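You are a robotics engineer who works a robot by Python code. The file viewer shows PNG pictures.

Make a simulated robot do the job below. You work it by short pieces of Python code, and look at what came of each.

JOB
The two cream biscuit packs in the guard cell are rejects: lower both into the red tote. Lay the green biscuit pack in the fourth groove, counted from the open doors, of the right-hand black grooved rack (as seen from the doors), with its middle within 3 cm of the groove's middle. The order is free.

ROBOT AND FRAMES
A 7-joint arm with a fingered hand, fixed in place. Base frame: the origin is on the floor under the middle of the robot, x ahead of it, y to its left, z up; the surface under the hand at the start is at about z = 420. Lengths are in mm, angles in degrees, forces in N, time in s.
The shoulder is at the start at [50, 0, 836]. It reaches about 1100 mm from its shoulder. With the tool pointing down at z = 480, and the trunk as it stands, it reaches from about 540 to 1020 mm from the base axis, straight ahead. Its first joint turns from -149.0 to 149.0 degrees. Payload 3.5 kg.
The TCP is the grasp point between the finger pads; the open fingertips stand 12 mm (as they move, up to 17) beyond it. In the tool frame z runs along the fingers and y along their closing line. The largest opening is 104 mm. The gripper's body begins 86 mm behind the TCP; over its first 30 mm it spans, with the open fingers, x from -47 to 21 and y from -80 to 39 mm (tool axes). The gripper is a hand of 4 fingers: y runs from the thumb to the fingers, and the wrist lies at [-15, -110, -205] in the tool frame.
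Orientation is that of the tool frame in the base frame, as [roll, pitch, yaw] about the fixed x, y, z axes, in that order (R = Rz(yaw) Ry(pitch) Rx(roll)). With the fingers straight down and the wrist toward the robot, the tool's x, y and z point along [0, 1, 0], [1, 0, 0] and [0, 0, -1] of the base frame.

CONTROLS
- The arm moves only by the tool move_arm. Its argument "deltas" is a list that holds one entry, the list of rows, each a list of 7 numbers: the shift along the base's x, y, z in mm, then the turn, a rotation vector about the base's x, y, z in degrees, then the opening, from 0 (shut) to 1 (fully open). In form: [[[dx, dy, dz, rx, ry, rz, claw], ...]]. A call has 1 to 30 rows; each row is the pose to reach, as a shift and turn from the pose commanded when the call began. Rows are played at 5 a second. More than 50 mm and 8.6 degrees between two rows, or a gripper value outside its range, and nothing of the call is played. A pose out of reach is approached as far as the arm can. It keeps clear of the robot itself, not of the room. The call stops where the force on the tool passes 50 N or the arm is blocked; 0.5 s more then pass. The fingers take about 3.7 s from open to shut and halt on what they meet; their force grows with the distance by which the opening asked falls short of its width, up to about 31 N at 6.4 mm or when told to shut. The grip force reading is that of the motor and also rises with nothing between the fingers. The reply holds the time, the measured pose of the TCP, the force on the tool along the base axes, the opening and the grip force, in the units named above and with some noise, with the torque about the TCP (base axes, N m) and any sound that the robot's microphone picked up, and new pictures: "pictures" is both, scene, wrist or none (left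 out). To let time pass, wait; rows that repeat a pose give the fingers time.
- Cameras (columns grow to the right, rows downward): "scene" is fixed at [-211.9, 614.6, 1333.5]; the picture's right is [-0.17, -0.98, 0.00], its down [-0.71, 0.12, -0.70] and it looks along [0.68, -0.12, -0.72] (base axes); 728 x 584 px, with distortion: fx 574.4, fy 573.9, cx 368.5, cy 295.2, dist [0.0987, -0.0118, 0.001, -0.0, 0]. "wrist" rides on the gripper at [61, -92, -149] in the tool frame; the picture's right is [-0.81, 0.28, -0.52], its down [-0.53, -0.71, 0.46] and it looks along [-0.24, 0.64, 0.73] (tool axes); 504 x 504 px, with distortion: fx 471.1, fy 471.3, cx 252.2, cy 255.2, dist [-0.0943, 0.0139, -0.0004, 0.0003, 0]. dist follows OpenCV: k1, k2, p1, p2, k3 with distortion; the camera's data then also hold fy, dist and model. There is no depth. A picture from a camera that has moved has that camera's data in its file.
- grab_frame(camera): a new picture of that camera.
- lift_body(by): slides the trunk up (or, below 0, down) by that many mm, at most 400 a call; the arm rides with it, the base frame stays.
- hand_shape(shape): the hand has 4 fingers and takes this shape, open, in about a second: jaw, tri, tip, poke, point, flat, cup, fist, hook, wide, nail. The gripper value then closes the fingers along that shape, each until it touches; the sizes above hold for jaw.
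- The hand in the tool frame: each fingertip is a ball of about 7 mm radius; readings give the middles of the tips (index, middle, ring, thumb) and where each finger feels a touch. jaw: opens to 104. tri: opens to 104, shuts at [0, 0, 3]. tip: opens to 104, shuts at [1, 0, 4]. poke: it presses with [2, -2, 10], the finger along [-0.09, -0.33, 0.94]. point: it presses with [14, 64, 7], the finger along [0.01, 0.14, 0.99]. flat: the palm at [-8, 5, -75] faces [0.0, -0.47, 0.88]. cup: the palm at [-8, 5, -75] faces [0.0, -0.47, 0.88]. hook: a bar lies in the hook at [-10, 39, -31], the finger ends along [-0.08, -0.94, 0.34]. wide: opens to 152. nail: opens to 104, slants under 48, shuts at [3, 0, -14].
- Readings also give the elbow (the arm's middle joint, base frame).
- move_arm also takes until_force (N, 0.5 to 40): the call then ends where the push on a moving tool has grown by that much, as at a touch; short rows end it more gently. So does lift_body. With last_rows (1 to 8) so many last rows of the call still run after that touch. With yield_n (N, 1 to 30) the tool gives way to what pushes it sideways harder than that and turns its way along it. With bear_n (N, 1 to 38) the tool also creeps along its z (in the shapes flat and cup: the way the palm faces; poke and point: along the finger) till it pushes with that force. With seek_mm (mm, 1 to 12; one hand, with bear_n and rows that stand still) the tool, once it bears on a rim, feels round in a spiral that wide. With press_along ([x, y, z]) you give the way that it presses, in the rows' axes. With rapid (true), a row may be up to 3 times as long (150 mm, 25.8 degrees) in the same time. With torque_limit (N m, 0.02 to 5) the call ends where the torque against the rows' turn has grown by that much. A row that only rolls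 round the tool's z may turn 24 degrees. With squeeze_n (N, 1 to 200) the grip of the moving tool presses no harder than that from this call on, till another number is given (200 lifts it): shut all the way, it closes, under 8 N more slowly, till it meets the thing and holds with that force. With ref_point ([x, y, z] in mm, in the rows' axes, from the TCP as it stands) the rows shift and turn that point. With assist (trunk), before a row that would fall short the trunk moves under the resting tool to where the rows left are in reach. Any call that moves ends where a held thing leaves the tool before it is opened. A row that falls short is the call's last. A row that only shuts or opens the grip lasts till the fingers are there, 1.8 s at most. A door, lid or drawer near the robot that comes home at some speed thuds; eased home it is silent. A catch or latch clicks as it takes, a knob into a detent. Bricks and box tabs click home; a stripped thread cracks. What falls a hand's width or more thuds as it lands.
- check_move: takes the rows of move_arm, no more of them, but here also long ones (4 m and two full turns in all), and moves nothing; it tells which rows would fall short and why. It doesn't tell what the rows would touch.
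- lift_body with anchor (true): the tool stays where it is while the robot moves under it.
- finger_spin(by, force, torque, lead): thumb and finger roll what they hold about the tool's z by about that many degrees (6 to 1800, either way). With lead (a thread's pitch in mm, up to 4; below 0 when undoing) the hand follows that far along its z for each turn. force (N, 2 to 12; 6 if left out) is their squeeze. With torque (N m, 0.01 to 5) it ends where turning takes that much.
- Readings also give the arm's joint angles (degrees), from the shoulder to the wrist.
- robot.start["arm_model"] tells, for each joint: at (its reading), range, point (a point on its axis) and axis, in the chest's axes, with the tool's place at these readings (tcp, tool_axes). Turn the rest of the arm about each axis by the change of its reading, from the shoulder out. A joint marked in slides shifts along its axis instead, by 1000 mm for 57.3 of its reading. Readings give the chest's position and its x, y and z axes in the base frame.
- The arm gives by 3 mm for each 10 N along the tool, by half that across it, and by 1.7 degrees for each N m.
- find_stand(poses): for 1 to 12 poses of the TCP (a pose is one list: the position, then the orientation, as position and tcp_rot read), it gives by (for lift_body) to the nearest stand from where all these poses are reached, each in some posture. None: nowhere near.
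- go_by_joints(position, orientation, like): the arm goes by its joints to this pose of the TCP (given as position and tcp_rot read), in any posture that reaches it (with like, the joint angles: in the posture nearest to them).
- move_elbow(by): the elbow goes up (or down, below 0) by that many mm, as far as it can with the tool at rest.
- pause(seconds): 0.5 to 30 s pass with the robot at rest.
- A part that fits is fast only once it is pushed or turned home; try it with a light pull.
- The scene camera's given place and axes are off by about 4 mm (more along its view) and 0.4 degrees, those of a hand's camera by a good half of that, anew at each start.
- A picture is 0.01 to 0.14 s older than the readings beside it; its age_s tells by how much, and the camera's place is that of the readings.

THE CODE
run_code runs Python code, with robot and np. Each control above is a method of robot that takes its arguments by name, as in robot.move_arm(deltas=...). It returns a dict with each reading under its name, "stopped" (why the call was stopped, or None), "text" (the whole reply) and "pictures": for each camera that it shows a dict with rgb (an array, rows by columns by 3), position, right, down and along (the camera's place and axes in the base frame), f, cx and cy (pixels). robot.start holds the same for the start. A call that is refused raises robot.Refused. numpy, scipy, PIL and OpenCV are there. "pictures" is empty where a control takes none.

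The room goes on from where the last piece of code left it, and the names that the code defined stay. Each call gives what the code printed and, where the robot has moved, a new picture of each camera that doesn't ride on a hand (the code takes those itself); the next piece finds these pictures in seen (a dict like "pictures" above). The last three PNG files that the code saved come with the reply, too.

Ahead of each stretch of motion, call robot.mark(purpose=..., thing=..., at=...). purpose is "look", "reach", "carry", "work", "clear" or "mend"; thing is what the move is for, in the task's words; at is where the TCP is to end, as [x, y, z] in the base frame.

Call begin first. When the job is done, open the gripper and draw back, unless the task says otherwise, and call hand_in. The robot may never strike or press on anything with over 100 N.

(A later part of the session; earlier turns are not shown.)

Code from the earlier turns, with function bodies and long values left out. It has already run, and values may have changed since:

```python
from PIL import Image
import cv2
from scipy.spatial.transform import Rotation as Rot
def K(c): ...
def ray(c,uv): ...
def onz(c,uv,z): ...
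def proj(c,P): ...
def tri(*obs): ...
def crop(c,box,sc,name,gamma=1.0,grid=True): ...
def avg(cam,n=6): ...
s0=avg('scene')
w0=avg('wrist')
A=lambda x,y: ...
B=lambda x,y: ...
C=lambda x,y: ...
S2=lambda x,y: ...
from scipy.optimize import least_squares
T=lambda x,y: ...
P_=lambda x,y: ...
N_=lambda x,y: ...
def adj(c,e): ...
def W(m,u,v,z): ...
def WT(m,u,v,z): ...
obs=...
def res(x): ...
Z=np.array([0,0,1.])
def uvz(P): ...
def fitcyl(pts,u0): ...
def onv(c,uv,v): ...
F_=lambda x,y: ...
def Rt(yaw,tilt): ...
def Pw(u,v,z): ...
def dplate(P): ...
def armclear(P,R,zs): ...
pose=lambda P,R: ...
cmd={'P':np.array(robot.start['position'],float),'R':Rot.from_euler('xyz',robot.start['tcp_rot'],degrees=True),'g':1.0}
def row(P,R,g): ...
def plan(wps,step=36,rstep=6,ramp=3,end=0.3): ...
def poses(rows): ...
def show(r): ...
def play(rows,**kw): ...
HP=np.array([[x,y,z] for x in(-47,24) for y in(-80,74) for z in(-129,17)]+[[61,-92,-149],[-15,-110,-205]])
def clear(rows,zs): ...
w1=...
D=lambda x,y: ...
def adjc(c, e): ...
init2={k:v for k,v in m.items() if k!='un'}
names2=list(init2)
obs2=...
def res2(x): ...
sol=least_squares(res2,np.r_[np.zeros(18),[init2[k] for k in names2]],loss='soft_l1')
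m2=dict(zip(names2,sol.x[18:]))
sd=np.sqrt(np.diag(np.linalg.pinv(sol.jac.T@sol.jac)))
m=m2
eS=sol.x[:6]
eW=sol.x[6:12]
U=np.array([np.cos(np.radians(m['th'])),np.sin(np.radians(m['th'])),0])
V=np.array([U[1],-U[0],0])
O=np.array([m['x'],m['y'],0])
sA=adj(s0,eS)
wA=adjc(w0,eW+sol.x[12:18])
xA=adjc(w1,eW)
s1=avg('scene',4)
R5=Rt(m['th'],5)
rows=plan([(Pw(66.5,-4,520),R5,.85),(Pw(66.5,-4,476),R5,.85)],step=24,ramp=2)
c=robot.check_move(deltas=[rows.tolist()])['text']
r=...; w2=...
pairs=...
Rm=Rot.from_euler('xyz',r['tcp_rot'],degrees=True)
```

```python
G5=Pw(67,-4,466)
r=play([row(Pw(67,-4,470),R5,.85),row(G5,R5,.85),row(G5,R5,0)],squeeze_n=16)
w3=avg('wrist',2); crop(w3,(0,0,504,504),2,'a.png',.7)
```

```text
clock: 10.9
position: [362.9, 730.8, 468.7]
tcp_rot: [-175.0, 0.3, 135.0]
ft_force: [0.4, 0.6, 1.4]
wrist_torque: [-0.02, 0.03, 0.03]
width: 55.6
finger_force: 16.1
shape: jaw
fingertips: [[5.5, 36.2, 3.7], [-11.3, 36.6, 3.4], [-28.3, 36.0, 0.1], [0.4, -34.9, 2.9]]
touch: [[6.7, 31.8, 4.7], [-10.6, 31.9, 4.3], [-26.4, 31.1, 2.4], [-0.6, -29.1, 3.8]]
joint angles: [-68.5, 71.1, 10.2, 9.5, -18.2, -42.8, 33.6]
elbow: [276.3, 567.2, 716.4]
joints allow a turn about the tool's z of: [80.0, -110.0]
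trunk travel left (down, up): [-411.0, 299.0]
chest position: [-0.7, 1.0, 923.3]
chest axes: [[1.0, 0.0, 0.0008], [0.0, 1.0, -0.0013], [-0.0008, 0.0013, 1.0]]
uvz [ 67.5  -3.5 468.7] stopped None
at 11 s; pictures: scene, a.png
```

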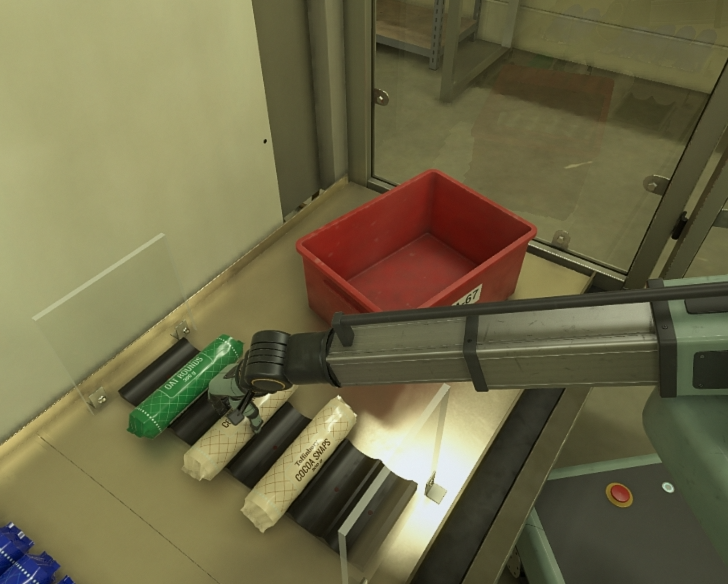

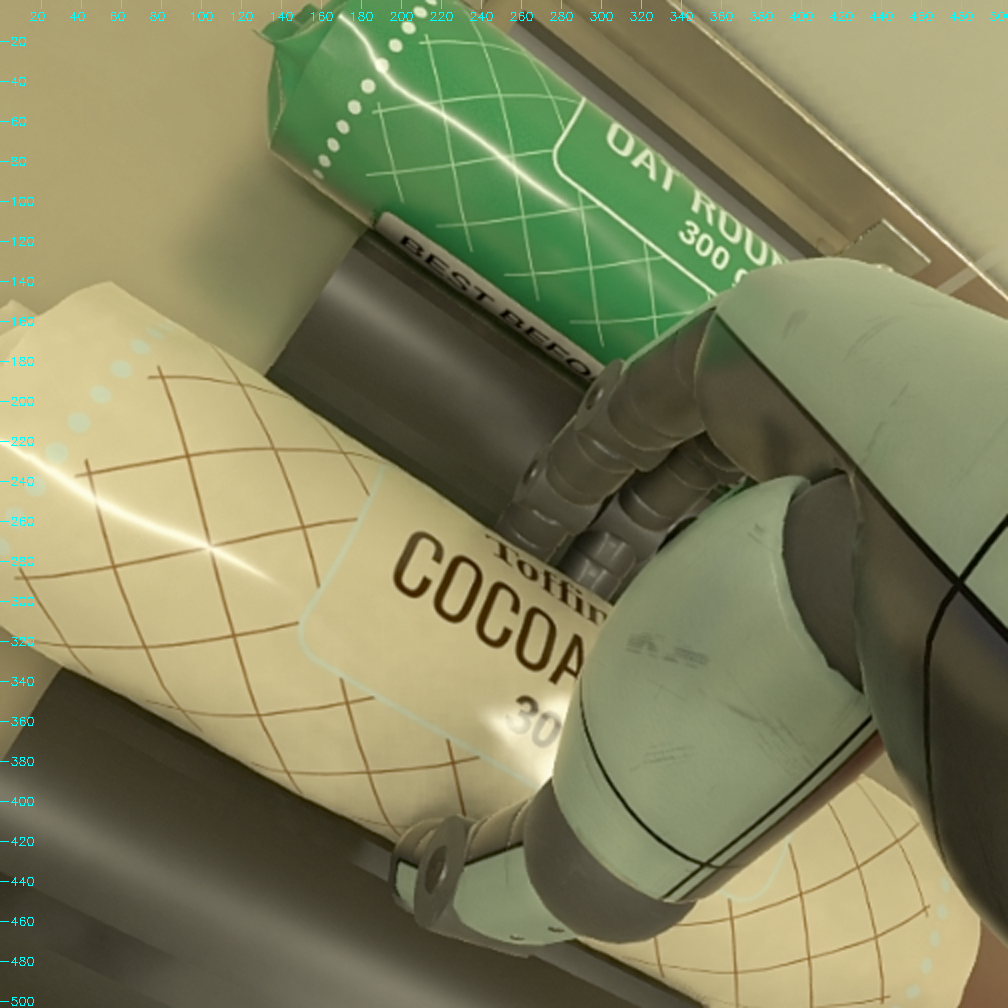

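```python
T1=WT(m,52,-4,455)
robot.mark(purpose='carry',thing='cream biscuit pack',at=T1.round().tolist())
r=play([row(G5+Z*z,R5,0) for z in (5,14,28,44,56)])
w4=avg('wrist',2); crop(w4,(0,0,504,504),2,'a.png',.7)
```

```text
clock: 12.6
position: [361.9, 730.6, 523.7]
tcp_rot: [-175.0, 0.2, 135.0]
ft_force: [0.1, -1.2, -2.8]
wrist_torque: [-0.02, 0.02, -0.05]
width: 54.4
finger_force: 16.4
shape: jaw
fingertips: [[5.5, 36.2, 3.7], [-11.1, 36.1, 4.5], [-27.1, 34.9, -0.1], [0.4, -34.9, 2.9]]
touch: [[6.2, 30.6, 5.1], [-11.7, 31.6, 5.6], [-27.0, 31.1, 3.4], [-0.4, -29.3, 4.0]]
joint angles: [-68.5, 75.4, 9.7, 9.0, -16.9, -46.9, 32.0]
elbow: [272.2, 566.3, 767.6]
joints allow a turn about the tool's z of: [90.0, -120.0]
trunk travel left (down, up): [-411.0, 299.0]
chest position: [-0.4, 1.6, 923.6]
chest axes: [[1.0, 0.0, 0.0006], [0.0, 1.0, -0.0017], [-0.0006, 0.0017, 1.0]]
uvz [ 66.7  -4.1 523.7] stopped None
at 13 s; pictures: scene, a.png
```

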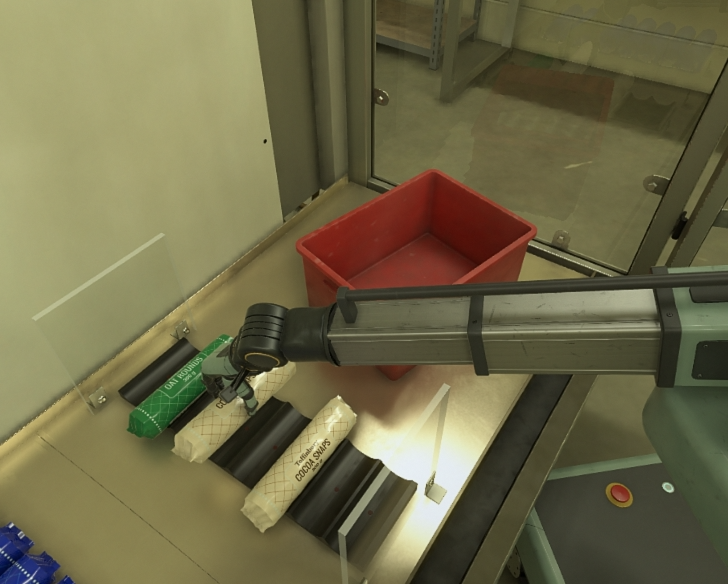

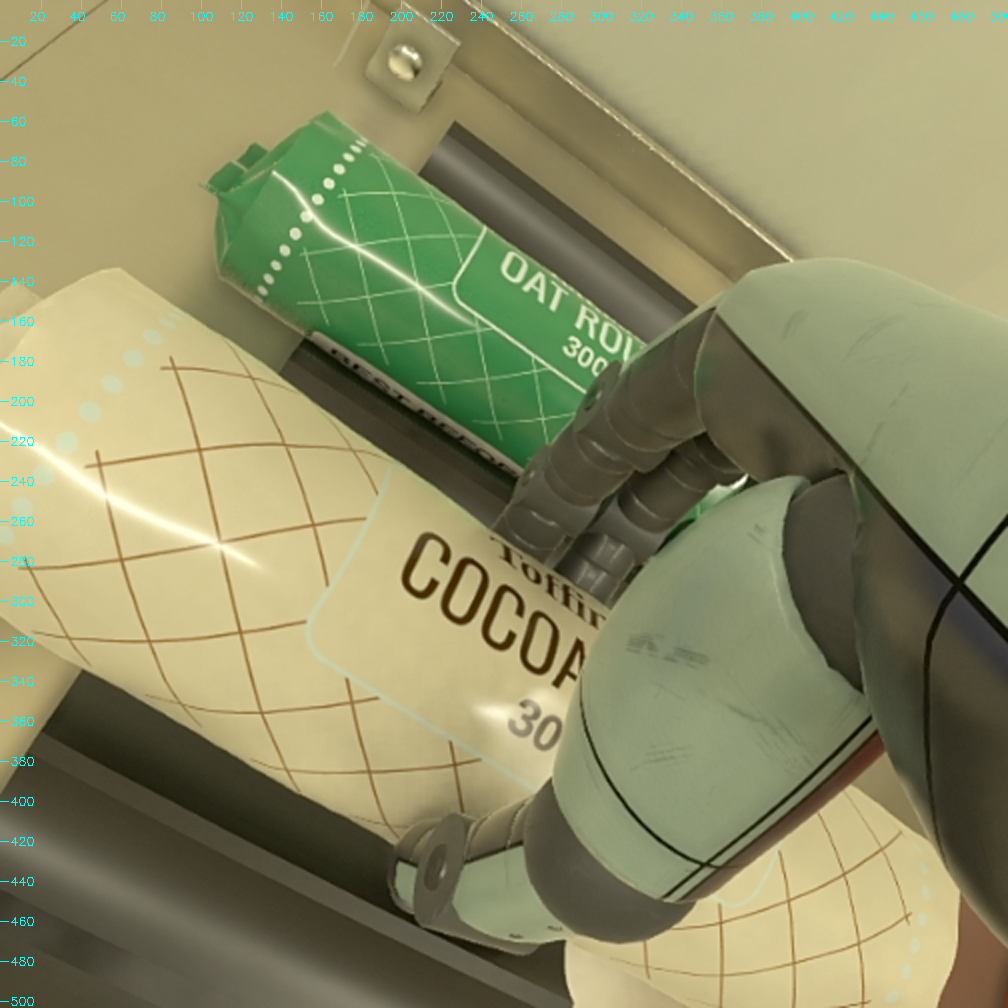

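```python
r=robot.pause(seconds=1.0); show(r)
w5=avg('wrist',2)
def flow(a,b,pts):
    g=lambda c:cv2.cvtColor(c['rgb'],cv2.COLOR_RGB2GRAY)
    p=np.array(pts,np.float32).reshape(-1,1,2)
    q,st,e=cv2.calcOpticalFlowPyrLK(g(a),g(b),p,None,winSize=(21,21),maxLevel=2)
    return (q-p).reshape(-1,2).round(2).tolist()
pts=np.array([(174,369),(100,466),(284,445),(240,633),(352,700),(420,560),(860,860),(800,950),(870,930)])/2
print(flow(w4,w5,pts)); print(flow(w4,w3,pts))
```

```text
clock: 13.6
position: [362.1, 730.7, 523.6]
tcp_rot: [-175.0, 0.2, 135.0]
ft_force: [-0.4, 0.3, -3.1]
mean force: [-0.01, -0.15, -2.81]
wrist_torque: [-0.02, -0.01, 0.04]
width: 54.4
finger_force: 16.2
shape: jaw
fingertips: [[5.5, 36.2, 3.7], [-11.1, 36.1, 4.5], [-27.1, 34.9, -0.1], [0.4, -34.9, 2.9]]
touch: [[6.3, 32.0, 5.0], [-11.4, 31.1, 5.4], [-27.0, 29.7, 2.7], [-0.3, -29.3, 3.6]]
joint angles: [-68.5, 75.4, 9.7, 9.0, -16.9, -46.9, 32.0]
elbow: [272.2, 566.3, 767.6]
trunk travel left (down, up): [-411.0, 299.0]
chest position: [-0.4, 1.6, 923.6]
chest axes: [[1.0, 0.0, 0.0006], [0.0, 1.0, -0.0016], [-0.0006, 0.0016, 1.0]]
uvz [ 66.9  -4.  523.6] stopped None
[[0.05999999865889549, 0.009999999776482582], [0.07999999821186066, -0.07999999821186066], [0.019999999552965164, -0.029999999329447746], [-0.0, 0.0], [0.009999999776482582, 0.019999999552965164], [0.03999999910593033, -0.029999999329447746], [-0.03999999910593033, 0.0], [-0.009999999776482582, -0.0], [0.009999999776482582, -0.019999999552965164]]
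[[-6.179999828338623, 4.380000114440918], [-5.059999942779541, 4.25], [-5.53000020980835, 2.0799999237060547], [-3.319999933242798, 1.6100000143051147], [-4.739999771118164, -10.1899995803833], [-3.950000047683716, -0.6499999761581421], [0.14000000059604645, 0.7099999785423279], [7.369999885559082, -2.4100000858306885], [12.149999618530273, 41.2400016784668]]
at 14 s; pictures: scene
```

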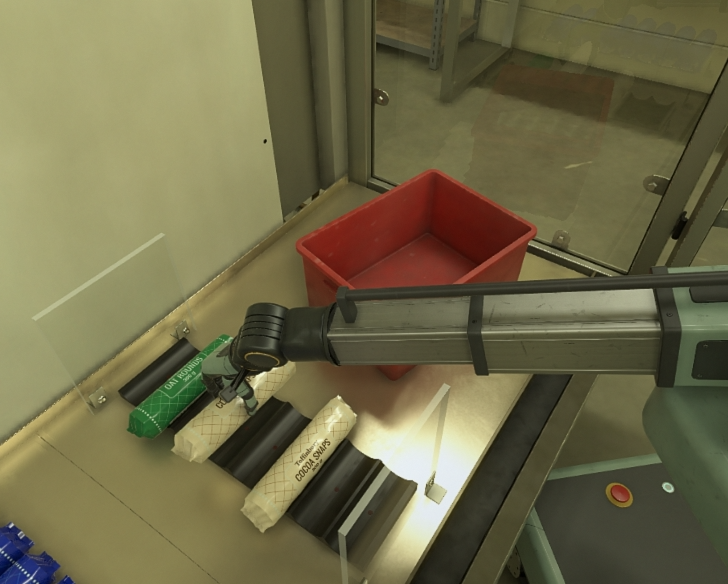

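```python
def oncyl(c,uv,u,z,rad=30.5):
    o,d=ray(c,uv); o2=np.array([(o-O)@U-u,o[2]-z]);d2=np.array([d@U,d[2]])
    a=d2@d2;b=o2@d2;cc=o2@o2-rad**2; t=(-b-np.sqrt(max(0,b*b-a*cc)))/a; return o+d*t
E=lambda x,y:(x/2-.5,y/2-.5)
pp=[((162,377),(174,369)),((90,474),(100,466)),((273,449),(284,445)),((233,636),(240,633)),((412,559),(420,560)),((912,823),(899,831)),((927,908),(907,915)),((815,945),(800,950))]
X=np.array([oncyl(w3,E(*a),67,461) for a,b in pp]);c0=Pw(67,0,461);M=np.c_[U,V,Z]
s_=least_squares(lambda x:(proj(w3,c0+M@x[:3]+Rot.from_rotvec(M@x[3:],degrees=True).apply(X-c0))-[E(*b) for a,b in pp]).ravel(),np.zeros(6))
print('shift uvz',s_.x[:3].round(1),'turn about U,V,Z',s_.x[3:].round(1),np.abs(s_.fun).max())
pitch=float(np.clip(s_.x[3],-4,4))
UT=(WT(m,1,0,0)-WT(m,0,0,0))
RT1=Rot.from_rotvec(-pitch*UT,degrees=True)*Rt(m['tth'],5)
Rmid=Rot.from_rotvec(-pitch*.6*UT,degrees=True)*Rt(38,5)
rows=plan([(Pw(67,10,620),R5,0),(Pw(72,110,690),Rt(43,5),0),(Pw(85,330,695),Rmid,0),(WT(m,52,-12,650),RT1,0),(WT(m,52,-4,570),RT1,0),(WT(m,52,-4,495),RT1,0)],step=32,ramp=3)
def toteq(P):
    q=P-WT(m,0,0,0); VT=np.array([UT[1],-UT[0],0]); return np.array([q@UT,q@VT,P[...,2]]).T
def dtote(P):
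    q=toteq(P); a=np.abs(q[...,0])-m['ta']; b=np.abs(q[...,1])-m['tb']; s=np.maximum(a,b)
    dh=np.where(s<0,-s,np.hypot(np.maximum(a-12,0),np.maximum(b-12,0)))
    return np.hypot(dh,np.maximum(0,q[...,2]-m['tz']))
PK=np.array([[x,0,9] for x in np.linspace(-126,118,20)])
print(len(rows),clear(rows,924)); pc=[round(dtote(P+R.apply(PK)).min()-31) for P,R,g in poses(rows)]; print(pc)
c=robot.check_move(deltas=[rows.tolist()])['text'];print(c)
if 'every row' in c and min(pc)>20:
    r=play(rows)
    w6=avg('wrist',3); crop(w6,(0,0,504,504),2,'a.png',.7)
```

```text
shift uvz [ 0.6 -0.4 -0.7] turn about U,V,Z [ 2.7  1.4 -0.4] 1.0397272763681258
27 [(125, 229), (137, 229), (153, 229), (174, 229), (194, 229), (210, 229), (224, 230), (235, 231), (242, 235), (248, 238), (256, 244), (265, 252), (274, 264), (285, 277), (295, 291), (306, 306), (315, 319), (324, 332), (331, 347), (336, 361), (332, 364), (323, 357), (313, 352), (304, 348), (297, 348), (292, 348), (290, 348)]
[112, 111, 109, 103, 96, 84, 73, 64, 56, 54, 56, 57, 57, 57, 57, 56, 51, 44, 37, 39, 36, 35, 36, 36, 36, 36, 36]
every row is in reach
fingertips at the last pose, as now bent (base frame): [[713.0, 409.0, 489.0], [722.0, 394.0, 490.0], [730.0, 381.0, 495.0], [657.0, 368.0, 497.0]]
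clock: 19.4
position: [684.6, 386.8, 496.6]
tcp_rot: [-174.8, 2.7, 121.3]
ft_force: [0.5, 0.2, -2.7]
wrist_torque: [0.01, 0.03, -0.01]
width: 54.2
finger_force: 15.8
shape: jaw
fingertips: [[5.4, 36.4, 3.7], [-11.1, 36.1, 4.5], [-27.1, 34.9, -0.1], [-0.6, -35.0, 3.6]]
touch: [[5.9, 30.9, 5.7], [-10.7, 30.5, 5.7], [-25.4, 30.7, 1.5], [0.1, -30.1, 4.4]]
joint angles: [-30.8, 72.0, 8.5, 7.9, -3.0, -40.2, 0.4]
elbow: [529.0, 287.4, 745.5]
joints allow a turn about the tool's z of: [140.0, -120.0]
trunk travel left (down, up): [-411.0, 299.0]
chest position: [0.1, 1.1, 923.6]
chest axes: [[1.0, 0.0, 0.0001], [0.0, 1.0, -0.0011], [-0.0001, 0.0011, 1.0]]
uvz [ 50.1 467.1 496.6] stopped None
at 19 s; pictures: scene, a.png
```

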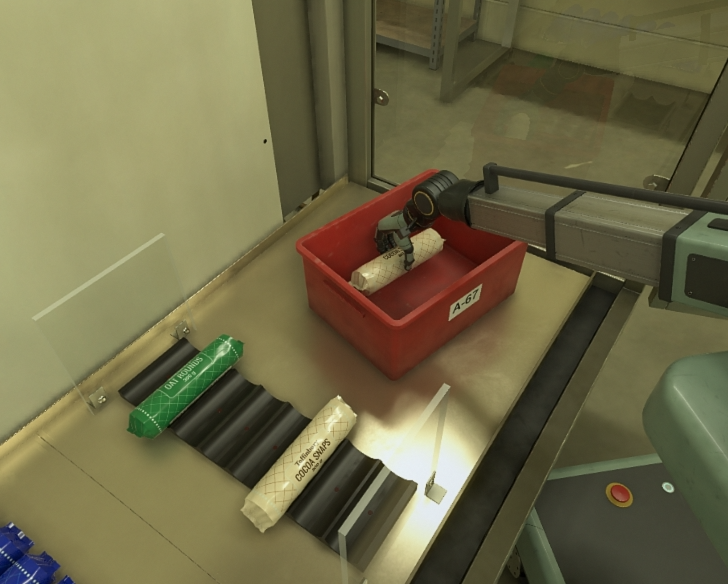

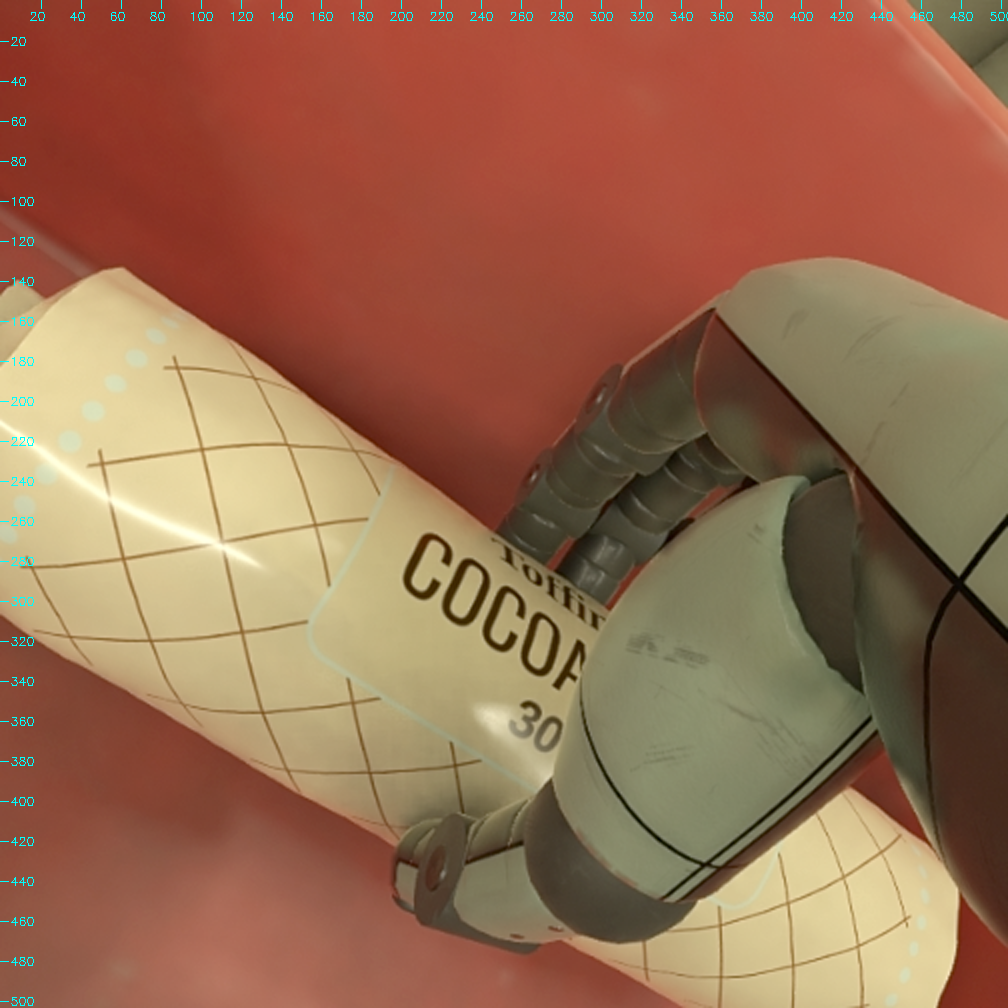

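```python
print('rim',toteq(onz(adjc(w6,eW),E(950,62),m['tz'])).round(),'floor edge',toteq(onz(adjc(w6,eW),E(45,243),419)).round())
r=play([row(WT(m,52,-4,z),RT1,0) for z in (490,485,480,475,471,467,464,461,458,455,452,449,446)],until_force=3)
w7=avg('wrist',2); crop(w7,(0,0,504,504),2,'a.png',.7)
```

```text
rim [151. -12. 598.] floor edge [ 132. -143.  419.]
clock: 21.8
position: [686.4, 385.6, 467.0]
tcp_rot: [-174.8, 2.8, 121.3]
ft_force: [0.5, -0.7, -3.4]
wrist_torque: [-0.02, 0.03, -0.01]
width: 54.4
finger_force: 15.3
shape: jaw
fingertips: [[5.4, 36.4, 3.7], [-10.5, 36.1, 4.5], [-28.3, 34.0, 0.4], [-0.6, -35.0, 3.6]]
touch: [[5.8, 31.3, 4.9], [-10.2, 31.6, 5.3], [-26.7, 29.4, 1.7], [-0.3, -29.8, 3.5]]
joint angles: [-30.8, 69.7, 8.8, 8.2, -3.3, -37.8, 0.6]
elbow: [530.1, 285.1, 719.3]
joints allow a turn about the tool's z of: [130.0, -120.0]
trunk travel left (down, up): [-409.0, 301.0]
chest position: [0.2, 1.2, 923.9]
chest axes: [[1.0, 0.0, 0.0002], [0.0, 1.0, -0.001], [-0.0002, 0.001, 1.0]]
stopped in row 9: the force on the tool changed by as much as was asked; the commanded pose now lies on the row's line, as far along as the tool got
uvz [ 50.5 469.2 467. ] stopped stopped in row 9: the force on the tool changed by as much as was asked; the commanded pose now lies on the row's line, as far along as the tool got
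at 22 s; pictures: scene, a.png
```

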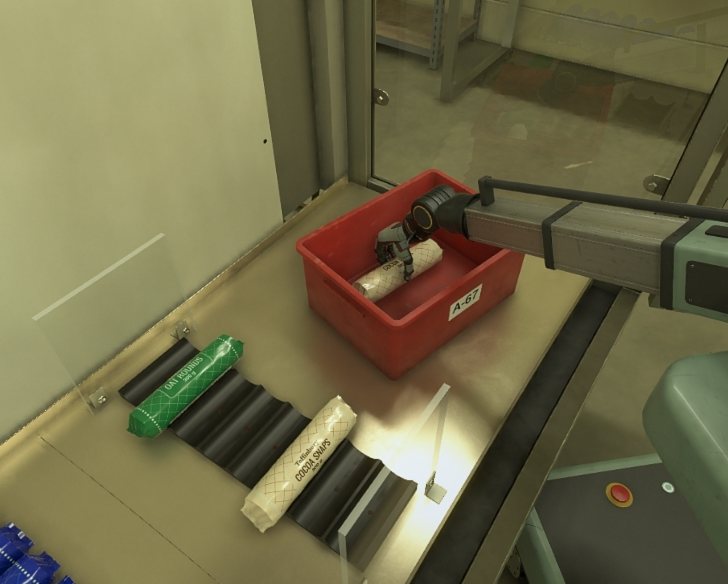

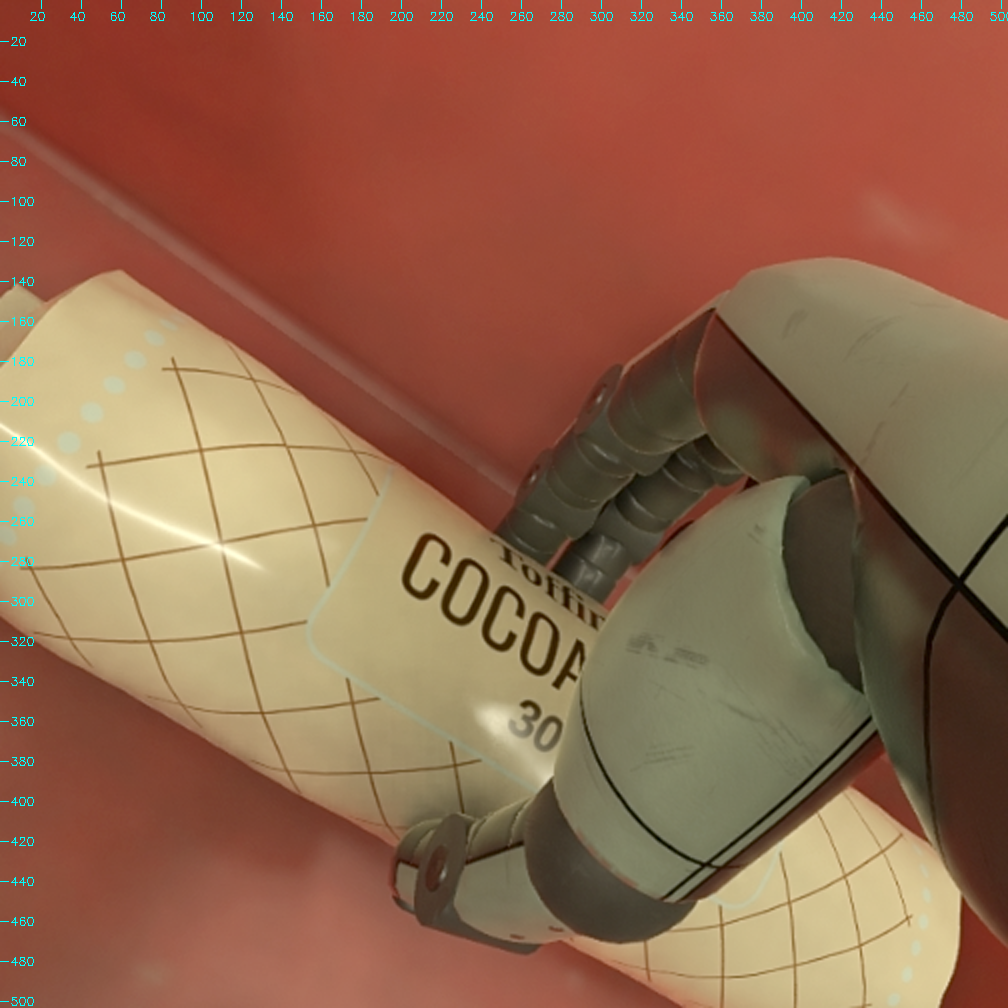

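```python
P0=cmd['P'].copy();R0=cmd['R']
r=play([row(P0-Z*2,R0,0),row(P0-Z*4,R0,0)])
```

```text
clock: 22.3
position: [686.3, 385.5, 466.6]
tcp_rot: [-174.9, 2.8, 121.3]
ft_force: [0.4, 0.2, 3.5]
wrist_torque: [-0.02, 0.03, 0.01]
width: 54.3
finger_force: 16.2
shape: jaw
fingertips: [[5.4, 36.4, 3.7], [-10.5, 36.1, 4.5], [-28.3, 34.0, 0.4], [-0.6, -35.0, 3.6]]
touch: [[6.6, 31.0, 5.1], [-9.7, 31.6, 4.2], [-26.8, 29.6, 2.2], [-0.3, -30.5, 3.4]]
joint angles: [-30.8, 69.6, 8.8, 8.2, -3.3, -37.6, 0.6]
elbow: [528.8, 287.7, 715.4]
joints allow a turn about the tool's z of: [130.0, -120.0]
trunk travel left (down, up): [-409.0, 301.0]
chest position: [-0.0, 1.1, 924.1]
chest axes: [[1.0, 0.0, 0.0005], [0.0, 1.0, -0.0009], [-0.0005, 0.0009, 1.0]]
uvz [ 50.4 469.2 466.6] stopped None
at 22 s; pictures: scene
```

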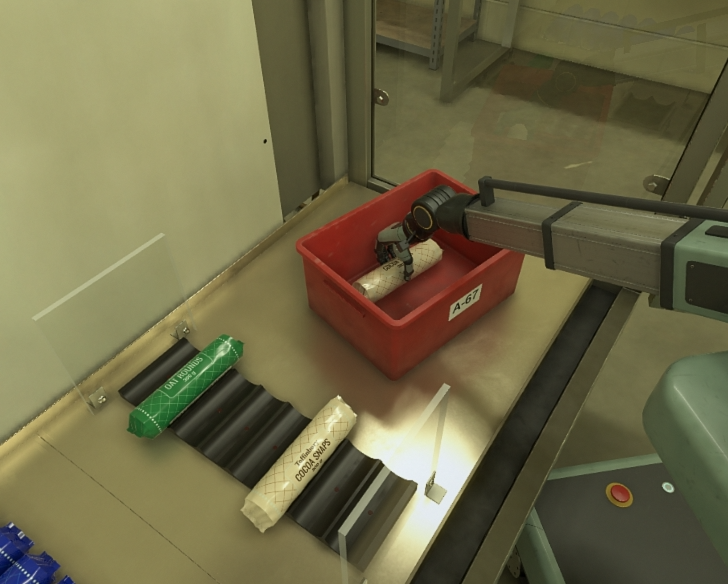

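```python
def armgap(P,R,zs=924):
    Wp=P+R.apply([-15,-110,-205]);S=np.array([50,0,zs]);L=np.linalg.norm(S-Wp);a=(S-Wp)/L
    h=np.cross(a,Z);h/=np.linalg.norm(h);n=np.cross(h,a)
    pts=np.array([Pw(u,v,m['zp']) for u in(m['upn'],m['upn']-m['pt']) for v in np.linspace(-m['pw'],m['pw'],100)])-Wp
    t=pts@a;x=np.abs(pts@h);y=np.abs(pts@n);e=(L-400)/2
    cyl=lambda t0,t1,r_:np.hypot(np.maximum(0,np.maximum(t0-t,t-t1)),np.maximum(0,np.hypot(x,y)-r_)).min()
    box=lambda t0,t1,r_:np.linalg.norm([np.maximum(0,np.maximum(t0-t,t-t1)),np.maximum(0,x-r_),np.maximum(0,y-r_)],axis=0).min()
    return round(min(cyl(-40,85,38),cyl(85,108,41),box(100,L,32),box(100+e,L,42),box(120+2*e,L,52)))
for tl in (5,8,10,12): print(tl,armgap(Pw(-66,-4,467),Rt(m['th'],tl)),armgap(Pw(0,-4,465),Rt(m['th'],tl)))
R3=Rt(m['th'],10)
robot.mark(purpose='clear',thing='cream biscuit pack',at=WT(m,45,-10,600).round().tolist())
P0=cmd['P'].copy();R0=cmd['R']
r=play([row(P0,R0,.85)])
w8=avg('wrist',2); crop(w8,(0,0,504,504),2,'b.png',.7)
robot.mark(purpose='reach',thing='second cream biscuit pack',at=Pw(-66,-4,467).round().tolist())
rows=plan([(WT(m,50,-4,550),R0,.85),(WT(m,30,-50,655),Rt(34,6),.85),(Pw(-20,220,675),Rt(41,9),.85),(Pw(-58,30,630),R3,.85),(Pw(-65,-4,555),R3,.85)],step=38)
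pc=[round(dtote(P+R.apply(HP)).min()) for P,R,g in poses(rows)]
print(len(rows),clear(rows,924),pc)
c=robot.check_move(deltas=[rows.tolist()])['text'];print(c)
if 'every row' in c and r['width']>80:
    r=play(rows)
    w9=avg('wrist',3); crop(w9,(0,0,504,504),2.5,'a.png',.7)
```

```text
5 0 25
8 8 32
10 12 36
12 17 40
clock: 24.6
position: [685.7, 386.4, 466.4]
tcp_rot: [-174.8, 2.8, 121.3]
ft_force: [0.3, 0.3, 0.0]
mean force: [0.08, 0.05, -0.58]
wrist_torque: [0.0, 0.0, -0.02]
width: 89.6
finger_force: 0.1
shape: jaw
fingertips: [[5.7, 51.2, 4.1], [-10.4, 52.7, 4.1], [-27.1, 51.0, 0.5], [0.1, -52.2, 2.2]]
joint angles: [-30.8, 69.6, 8.8, 8.2, -3.2, -37.8, 0.6]
elbow: [528.6, 283.8, 715.9]
joints allow a turn about the tool's z of: [130.0, -120.0]
trunk travel left (down, up): [-409.0, 301.0]
chest position: [0.1, 1.2, 924.0]
chest axes: [[1.0, 0.0, 0.0003], [0.0, 1.0, -0.0009], [-0.0003, 0.0009, 1.0]]
uvz [ 50.6 468.2 466.4] stopped None
22 [(286, 349), (290, 349), (297, 348), (307, 347), (316, 347), (324, 346), (327, 330), (317, 299), (305, 267), (292, 235), (279, 205), (265, 177), (252, 153), (240, 135), (227, 125), (216, 118), (206, 111), (194, 105), (172, 100), (150, 98), (134, 97), (125, 96)] [1, 14, 15, 17, 20, 26, 46, 63, 66, 49, 48, 54, 49, 57, 79, 101, 125, 152, 172, 183, 189, 191]
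every row is in reach
fingertips at the last pose, as now bent (base frame): [[299.0, 677.0, 541.0], [312.0, 665.0, 541.0], [323.0, 654.0, 545.0], [232.0, 600.0, 560.0]]
clock: 29.7
position: [268.0, 637.5, 553.1]
tcp_rot: [-170.2, 0.0, 135.2]
ft_force: [0.5, 0.3, 0.3]
wrist_torque: [0.03, -0.04, -0.01]
width: 89.7
finger_force: 0.1
shape: jaw
fingertips: [[5.7, 51.2, 4.1], [-10.8, 51.1, 3.7], [-27.4, 52.3, 0.7], [0.1, -52.2, 2.2]]
joint angles: [-72.9, 76.2, 6.5, 6.0, -15.5, -52.7, 34.7]
elbow: [198.6, 479.1, 798.9]
joints allow a turn about the tool's z of: [110.0, -160.0]
trunk travel left (down, up): [-409.0, 301.0]
chest position: [-1.1, -0.3, 923.6]
chest axes: [[1.0, 0.0, 0.0008], [0.0, 1.0, -0.0013], [-0.0008, 0.0013, 1.0]]
uvz [-65.6  -5.1 553.1] stopped None
at 30 s; pictures: scene, b.png, a.png
```

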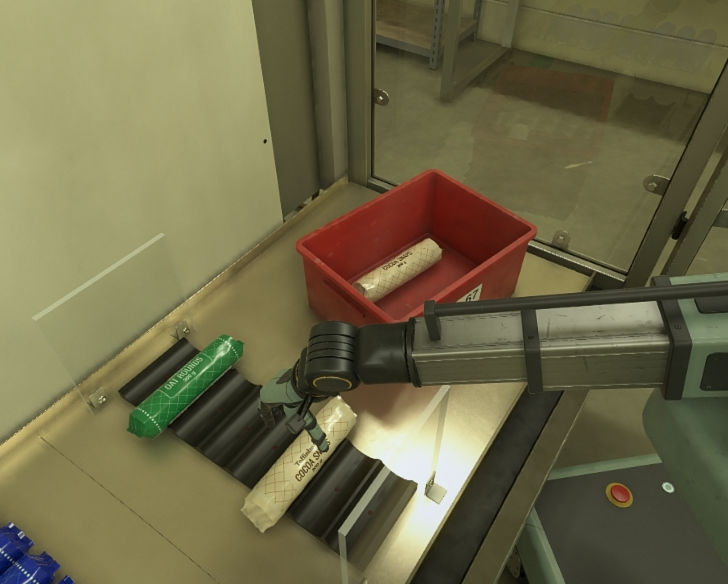

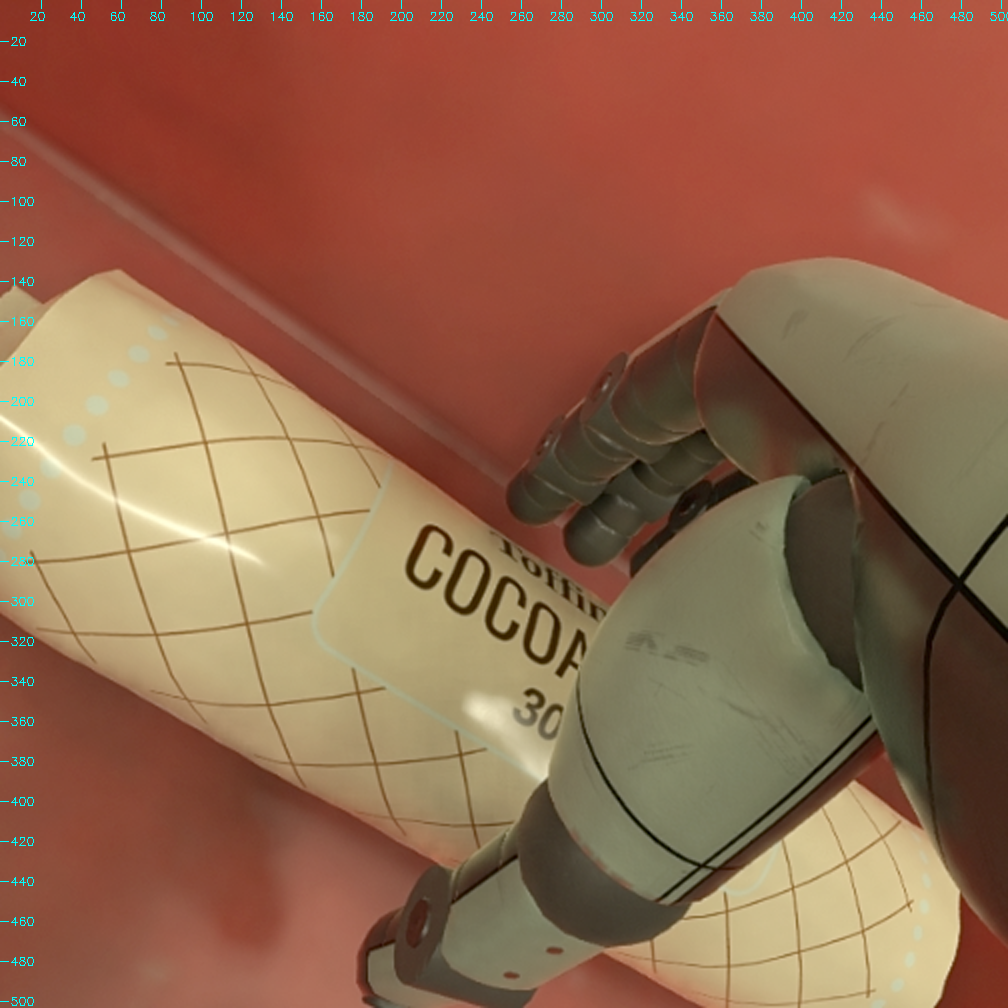

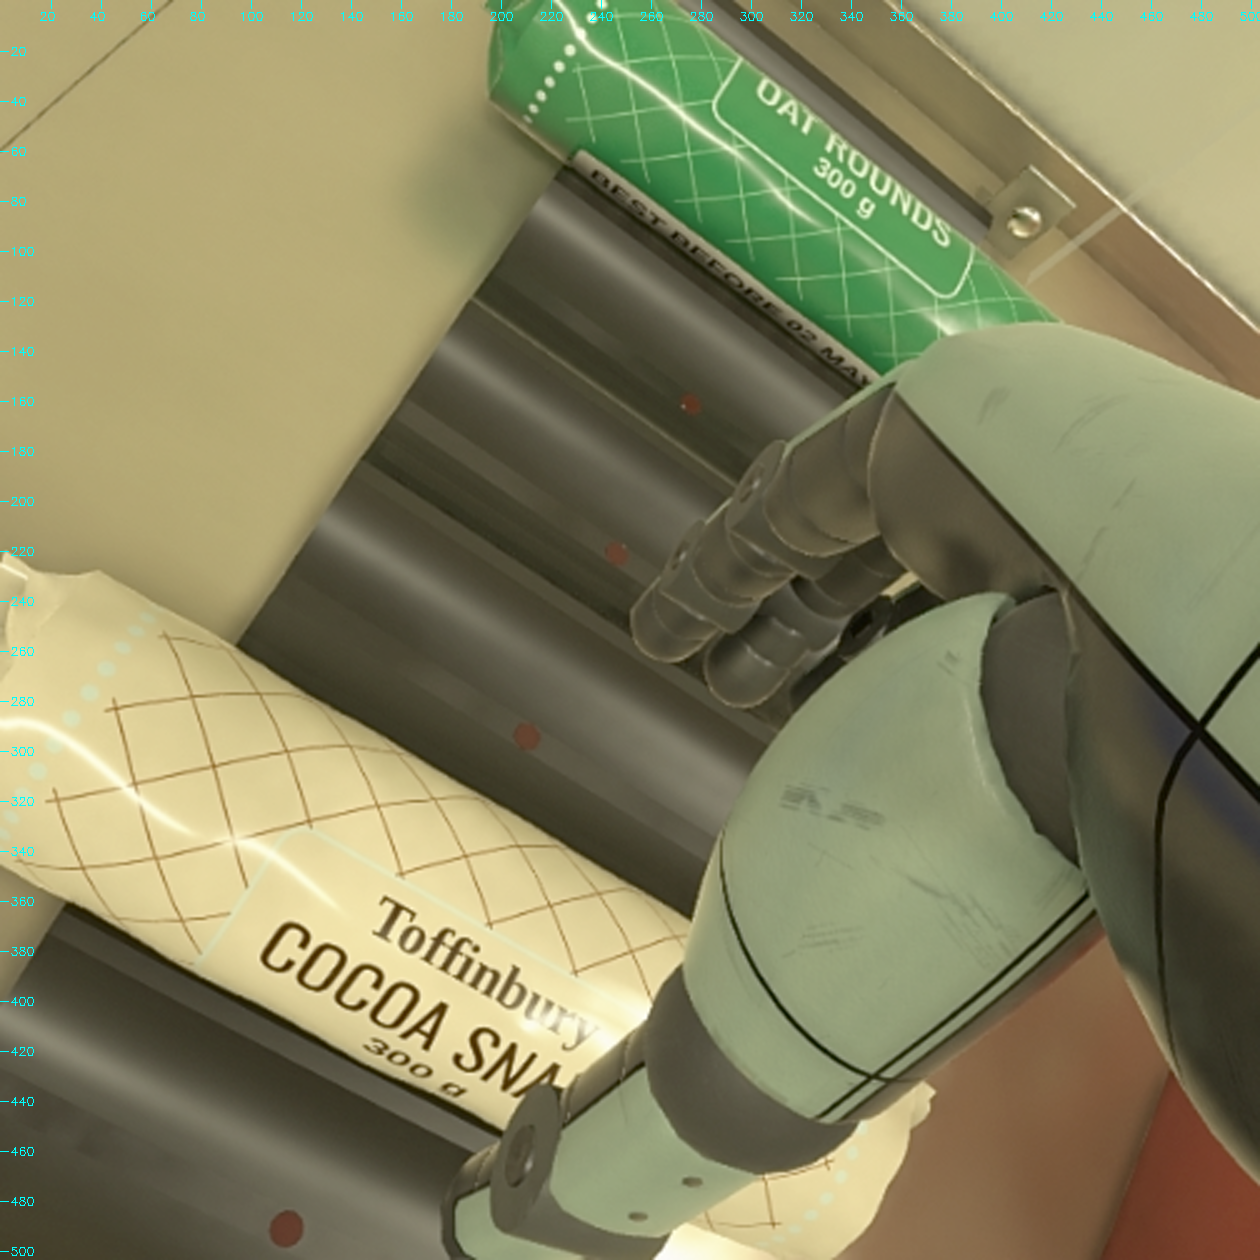

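```python
s2=avg('scene',4)
init3={k:v for k,v in m.items() if k[0]!='d'}; names3=list(init3)
obs3=[o for o in obs2 if not(o[0]=='x' and o[1]==D(390,183))]+[
('y',D(639,668),lambda m:W(m,2*m['p'],0,m['zg'])),('y',D(638,42),lambda m:W(m,m['ue'],-m['L']/2,m['zr'])),('y',D(500,717),lambda m:W(m,m['a1'],m['a2'],m['a3'])),('y',D(749,208),lambda m:W(m,m['b1'],m['b2'],m['b3'])),
('z',D(691,404),lambda m:W(m,2*m['p'],0,m['zg'])),('z',D(617,553),lambda m:W(m,m['p'],0,m['zg'])),('z',D(527,737),lambda m:W(m,0,0,m['zg'])),('z',D(287,1228),lambda m:W(m,-2*m['p'],0,m['zg'])),
('z',D(771,91),lambda m:W(m,m['b1'],m['b2'],m['b3'])),('z',D(1023,221),lambda m:W(m,m['c1'],-m['c2'],m['c3'])),('z',D(1031,282),lambda m:W(m,m['upf'],m['pw'],m['zt']))]
def cams3(x): return {'s':adj(s0,x[:6]),**{k:adjc(c,x[6:12]+x[12+6*i:18+6*i]) for i,(k,c) in enumerate([('w',w0),('x',w1),('y',w2),('z',w9)])}}
def res3(x):
    m=dict(zip(names3,x[36:])); cs=cams3(x)
    r=[(proj(cs[c],f(m))[0]-uv)/0.8 for c,uv,f in obs3]
    r+= [x[:3]/4,x[3:6]/.35,x[6:9]/2,x[9:12]/.25,x[12:36]/np.tile([1,1,1,.12,.12,.12],4),[(m['zt']-420)/4]]
    return np.concatenate(r)
sol=least_squares(res3,np.r_[np.zeros(36),[init3[k] for k in names3]])
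m3=dict(zip(names3,sol.x[36:])); sd=np.sqrt(np.diag(np.linalg.pinv(sol.jac.T@sol.jac)))
print(sol.x[:36].round(2).reshape(-1,6))
print({k:(round(float(m3[k]),1),round(float(s_),1)) for k,s_ in zip(names3,sd[36:])})
print(np.abs(res3(sol.x)[:2*len(obs3)]*.8).max())
m=m3; eS=sol.x[:6]; eW=sol.x[6:12]; cs=cams3(sol.x); sA=cs['s']
U=np.array([np.cos(np.radians(m['th'])),np.sin(np.radians(m['th'])),0]);V=np.array([U[1],-U[0],0]);O=np.array([m['x'],m['y'],0])
print('c3',fitcyl([(cs['z'],D(*p)) for p in [(238,645),(460,779),(690,920),(66,901),(290,1016),(500,1126)]]+[(cs['w'],C(*p)) for p in [(200,47),(620,14),(220,258),(740,190)]],-m['p']))
print('c5',fitcyl([(cs['x'],D(*p)) for p in [(228,694),(450,826),(680,961),(66,944),(270,1049),(475,1157)]]+[(cs['y'],D(*p)) for p in [(320,497),(540,648),(748,778),(80,843),(320,968),(555,1090)]],m['p']))
print('c3 label',uvz(oncyl(cs['z'],D(485,975),-m['p'],464)),'tcp',uvz(r['position']))
for tl,z in ((10,468),(12,469),(14,470)): print(tl,armgap(Pw(-66,-4,z),Rt(m['th'],tl)))
# overlay of the boom model
im=dict(s2);im['rgb']=s2['rgb'].copy();crop(im,(240,270,600,470),4,'a.png',.7)
I=np.array(Image.open('a.png'))
Rm=Rot.from_euler('xyz',r['tcp_rot'],degrees=True);Wp=np.array(r['position'])+Rm.apply([-15,-110,-205]);S=np.array([50,0,924]);a=(S-Wp)/np.linalg.norm(S-Wp);h=np.cross(a,Z);h/=np.linalg.norm(h);n=np.cross(h,a)
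def dr(pts,col):
    q=((proj(sA,pts)+.5-[240,270])*4).astype(np.int32); cv2.polylines(I,[q],False,col,1)
for sx in(-1,1):
    for sy in(-1,1): dr([Wp+a*t+32*(sx*h+sy*n) for t in(100,220)],(255,255,0))
dr([Wp+a*95+41*(np.cos(t)*h+np.sin(t)*n) for t in np.linspace(0,6.3,40)],(0,255,0));dr([Wp,Wp+a*300],(0,255,255))
Image.fromarray(I).save('a.png')
```

```text
[[-3.43 -5.78  8.5   0.16 -0.11 -0.2 ]
 [-0.27 -2.64  2.16 -0.14 -0.15  0.19]
 [-0.31  0.84  1.86  0.13 -0.01 -0.24]
 [ 0.77 -0.51 -0.08 -0.06  0.14  0.11]
 [-0.09 -0.35 -0.24  0.09 -0.03  0.02]
 [-0.45 -0.64 -1.   -0.19 -0.13  0.15]]
{'x': (319.6, 1.9), 'y': (682.0, 1.7), 'th': (45.2, 0.2), 'p': (66.8, 0.3), 'L': (153.5, 0.8), 'zr': (446.9, 2.2), 'zg': (430.7, 2.2), 'zt': (413.8, 2.3), 'rw': (1.8, 0.4), 'ue': (305.9, 1.3), 'upf': (328.7, 1.5), 'upn': (-243.3, 1.0), 'pw': (124.5, 0.5), 'zp': (673.6, 1.9), 'pt': (9.6, 0.5), 'tx': (643.3, 3.6), 'ty': (357.8, 2.9), 'tth': (31.3, 0.3), 'ta': (138.7, 1.1), 'tb': (188.5, 1.4), 'tz': (596.0, 2.5), 'ta0': (137.2, 1.1), 'tb0': (187.7, 1.4), 'a1': (70.1, 1.3), 'a2': (-36.8, 0.7), 'a3': (491.9, 3.2), 'b1': (206.8, 2.0), 'b2': (-35.4, 0.5), 'b3': (490.1, 2.5), 'c1': (333.2, 2.2), 'c2': (-103.0, 0.7), 'c3': (432.4, 2.7)}
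2.789976993759751
c3 (array([-66.7, 462. ,  30.9]), array([ 1. ,  0.6, -0.8, -0.7, -1.2, -0.4, -0.2,  0.3,  0. ,  1.5,  0.5]))
c5 (array([ 66.8, 462.3,  30.9]), array([ 0.5,  0.1, -0.7,  0.3,  0.2,  1.4,  0.8, -0.6, -0.3, -0.1, -0.7,
       -0.8, -0.1]))
c3 label [-77.4  -1.4 492.6] tcp [-67.9  -5.2 553.1]
10 15
12 20
14 26
at 30 s; pictures: a.png
```

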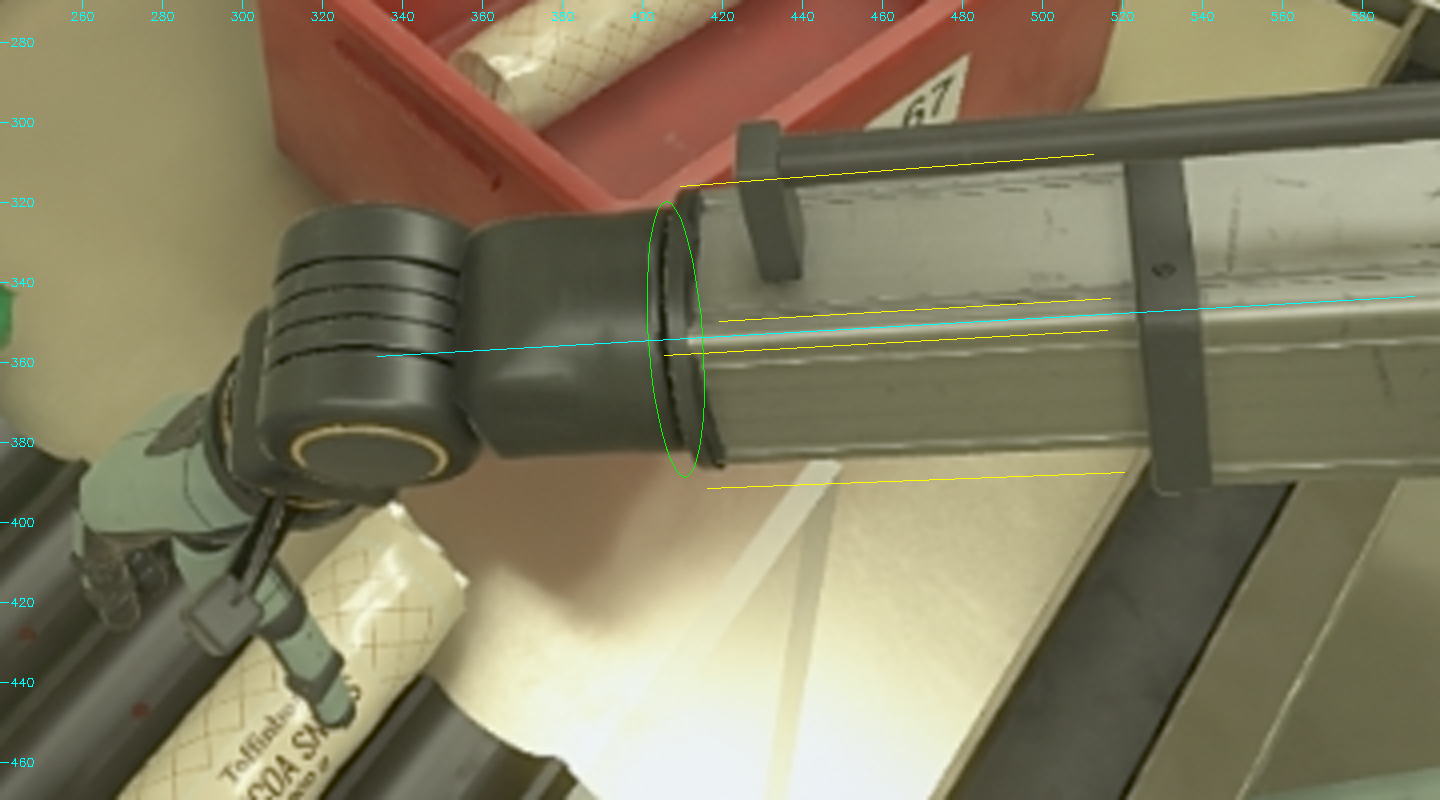

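```python
R3=Rot.from_rotvec(3*U,degrees=True)*Rt(m['th'],12)
G3=Pw(-65.5,-5.5,467.5)
rows=plan([(Pw(-65.5,-5.5,510),R3,.85),(G3,R3,.85)],step=20,ramp=2,end=.25)
print(len(rows),[armgap(P,R) for P,R,g in poses(rows)])
c=robot.check_move(deltas=[rows.tolist()])['text'];print(c)
if 'every row' in c:
    r=play(rows)
    w10=avg('wrist',3); crop(w10,(0,0,504,504),2.5,'a.png',.7)
```

```text
7 [81, 73, 59, 45, 31, 22, 19]
every row is in reach
fingertips at the last pose, as now bent (base frame): [[299.0, 679.0, 453.0], [311.0, 667.0, 452.0], [323.0, 657.0, 455.0], [233.0, 603.0, 474.0]]
clock: 31.5
position: [268.4, 638.7, 466.8]
tcp_rot: [-168.0, -2.8, 135.0]
ft_force: [-0.7, -0.3, 0.0]
wrist_torque: [-0.03, -0.01, 0.01]
width: 89.7
finger_force: 0.1
shape: jaw
fingertips: [[5.7, 51.2, 4.1], [-10.8, 51.1, 3.7], [-27.4, 52.3, 0.7], [0.1, -52.2, 2.2]]
joint angles: [-71.6, 68.9, 7.4, 6.9, -11.9, -45.7, 33.8]
elbow: [210.3, 482.3, 726.4]
joints allow a turn about the tool's z of: [130.0, -10.0]
trunk travel left (down, up): [-409.0, 301.0]
chest position: [-1.1, -0.3, 923.6]
chest axes: [[1.0, 0.0, 0.0008], [0.0, 1.0, -0.0013], [-0.0008, 0.0013, 1.0]]
uvz [-66.8  -5.8 466.8] stopped None
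at 32 s; pictures: scene, a.png
```

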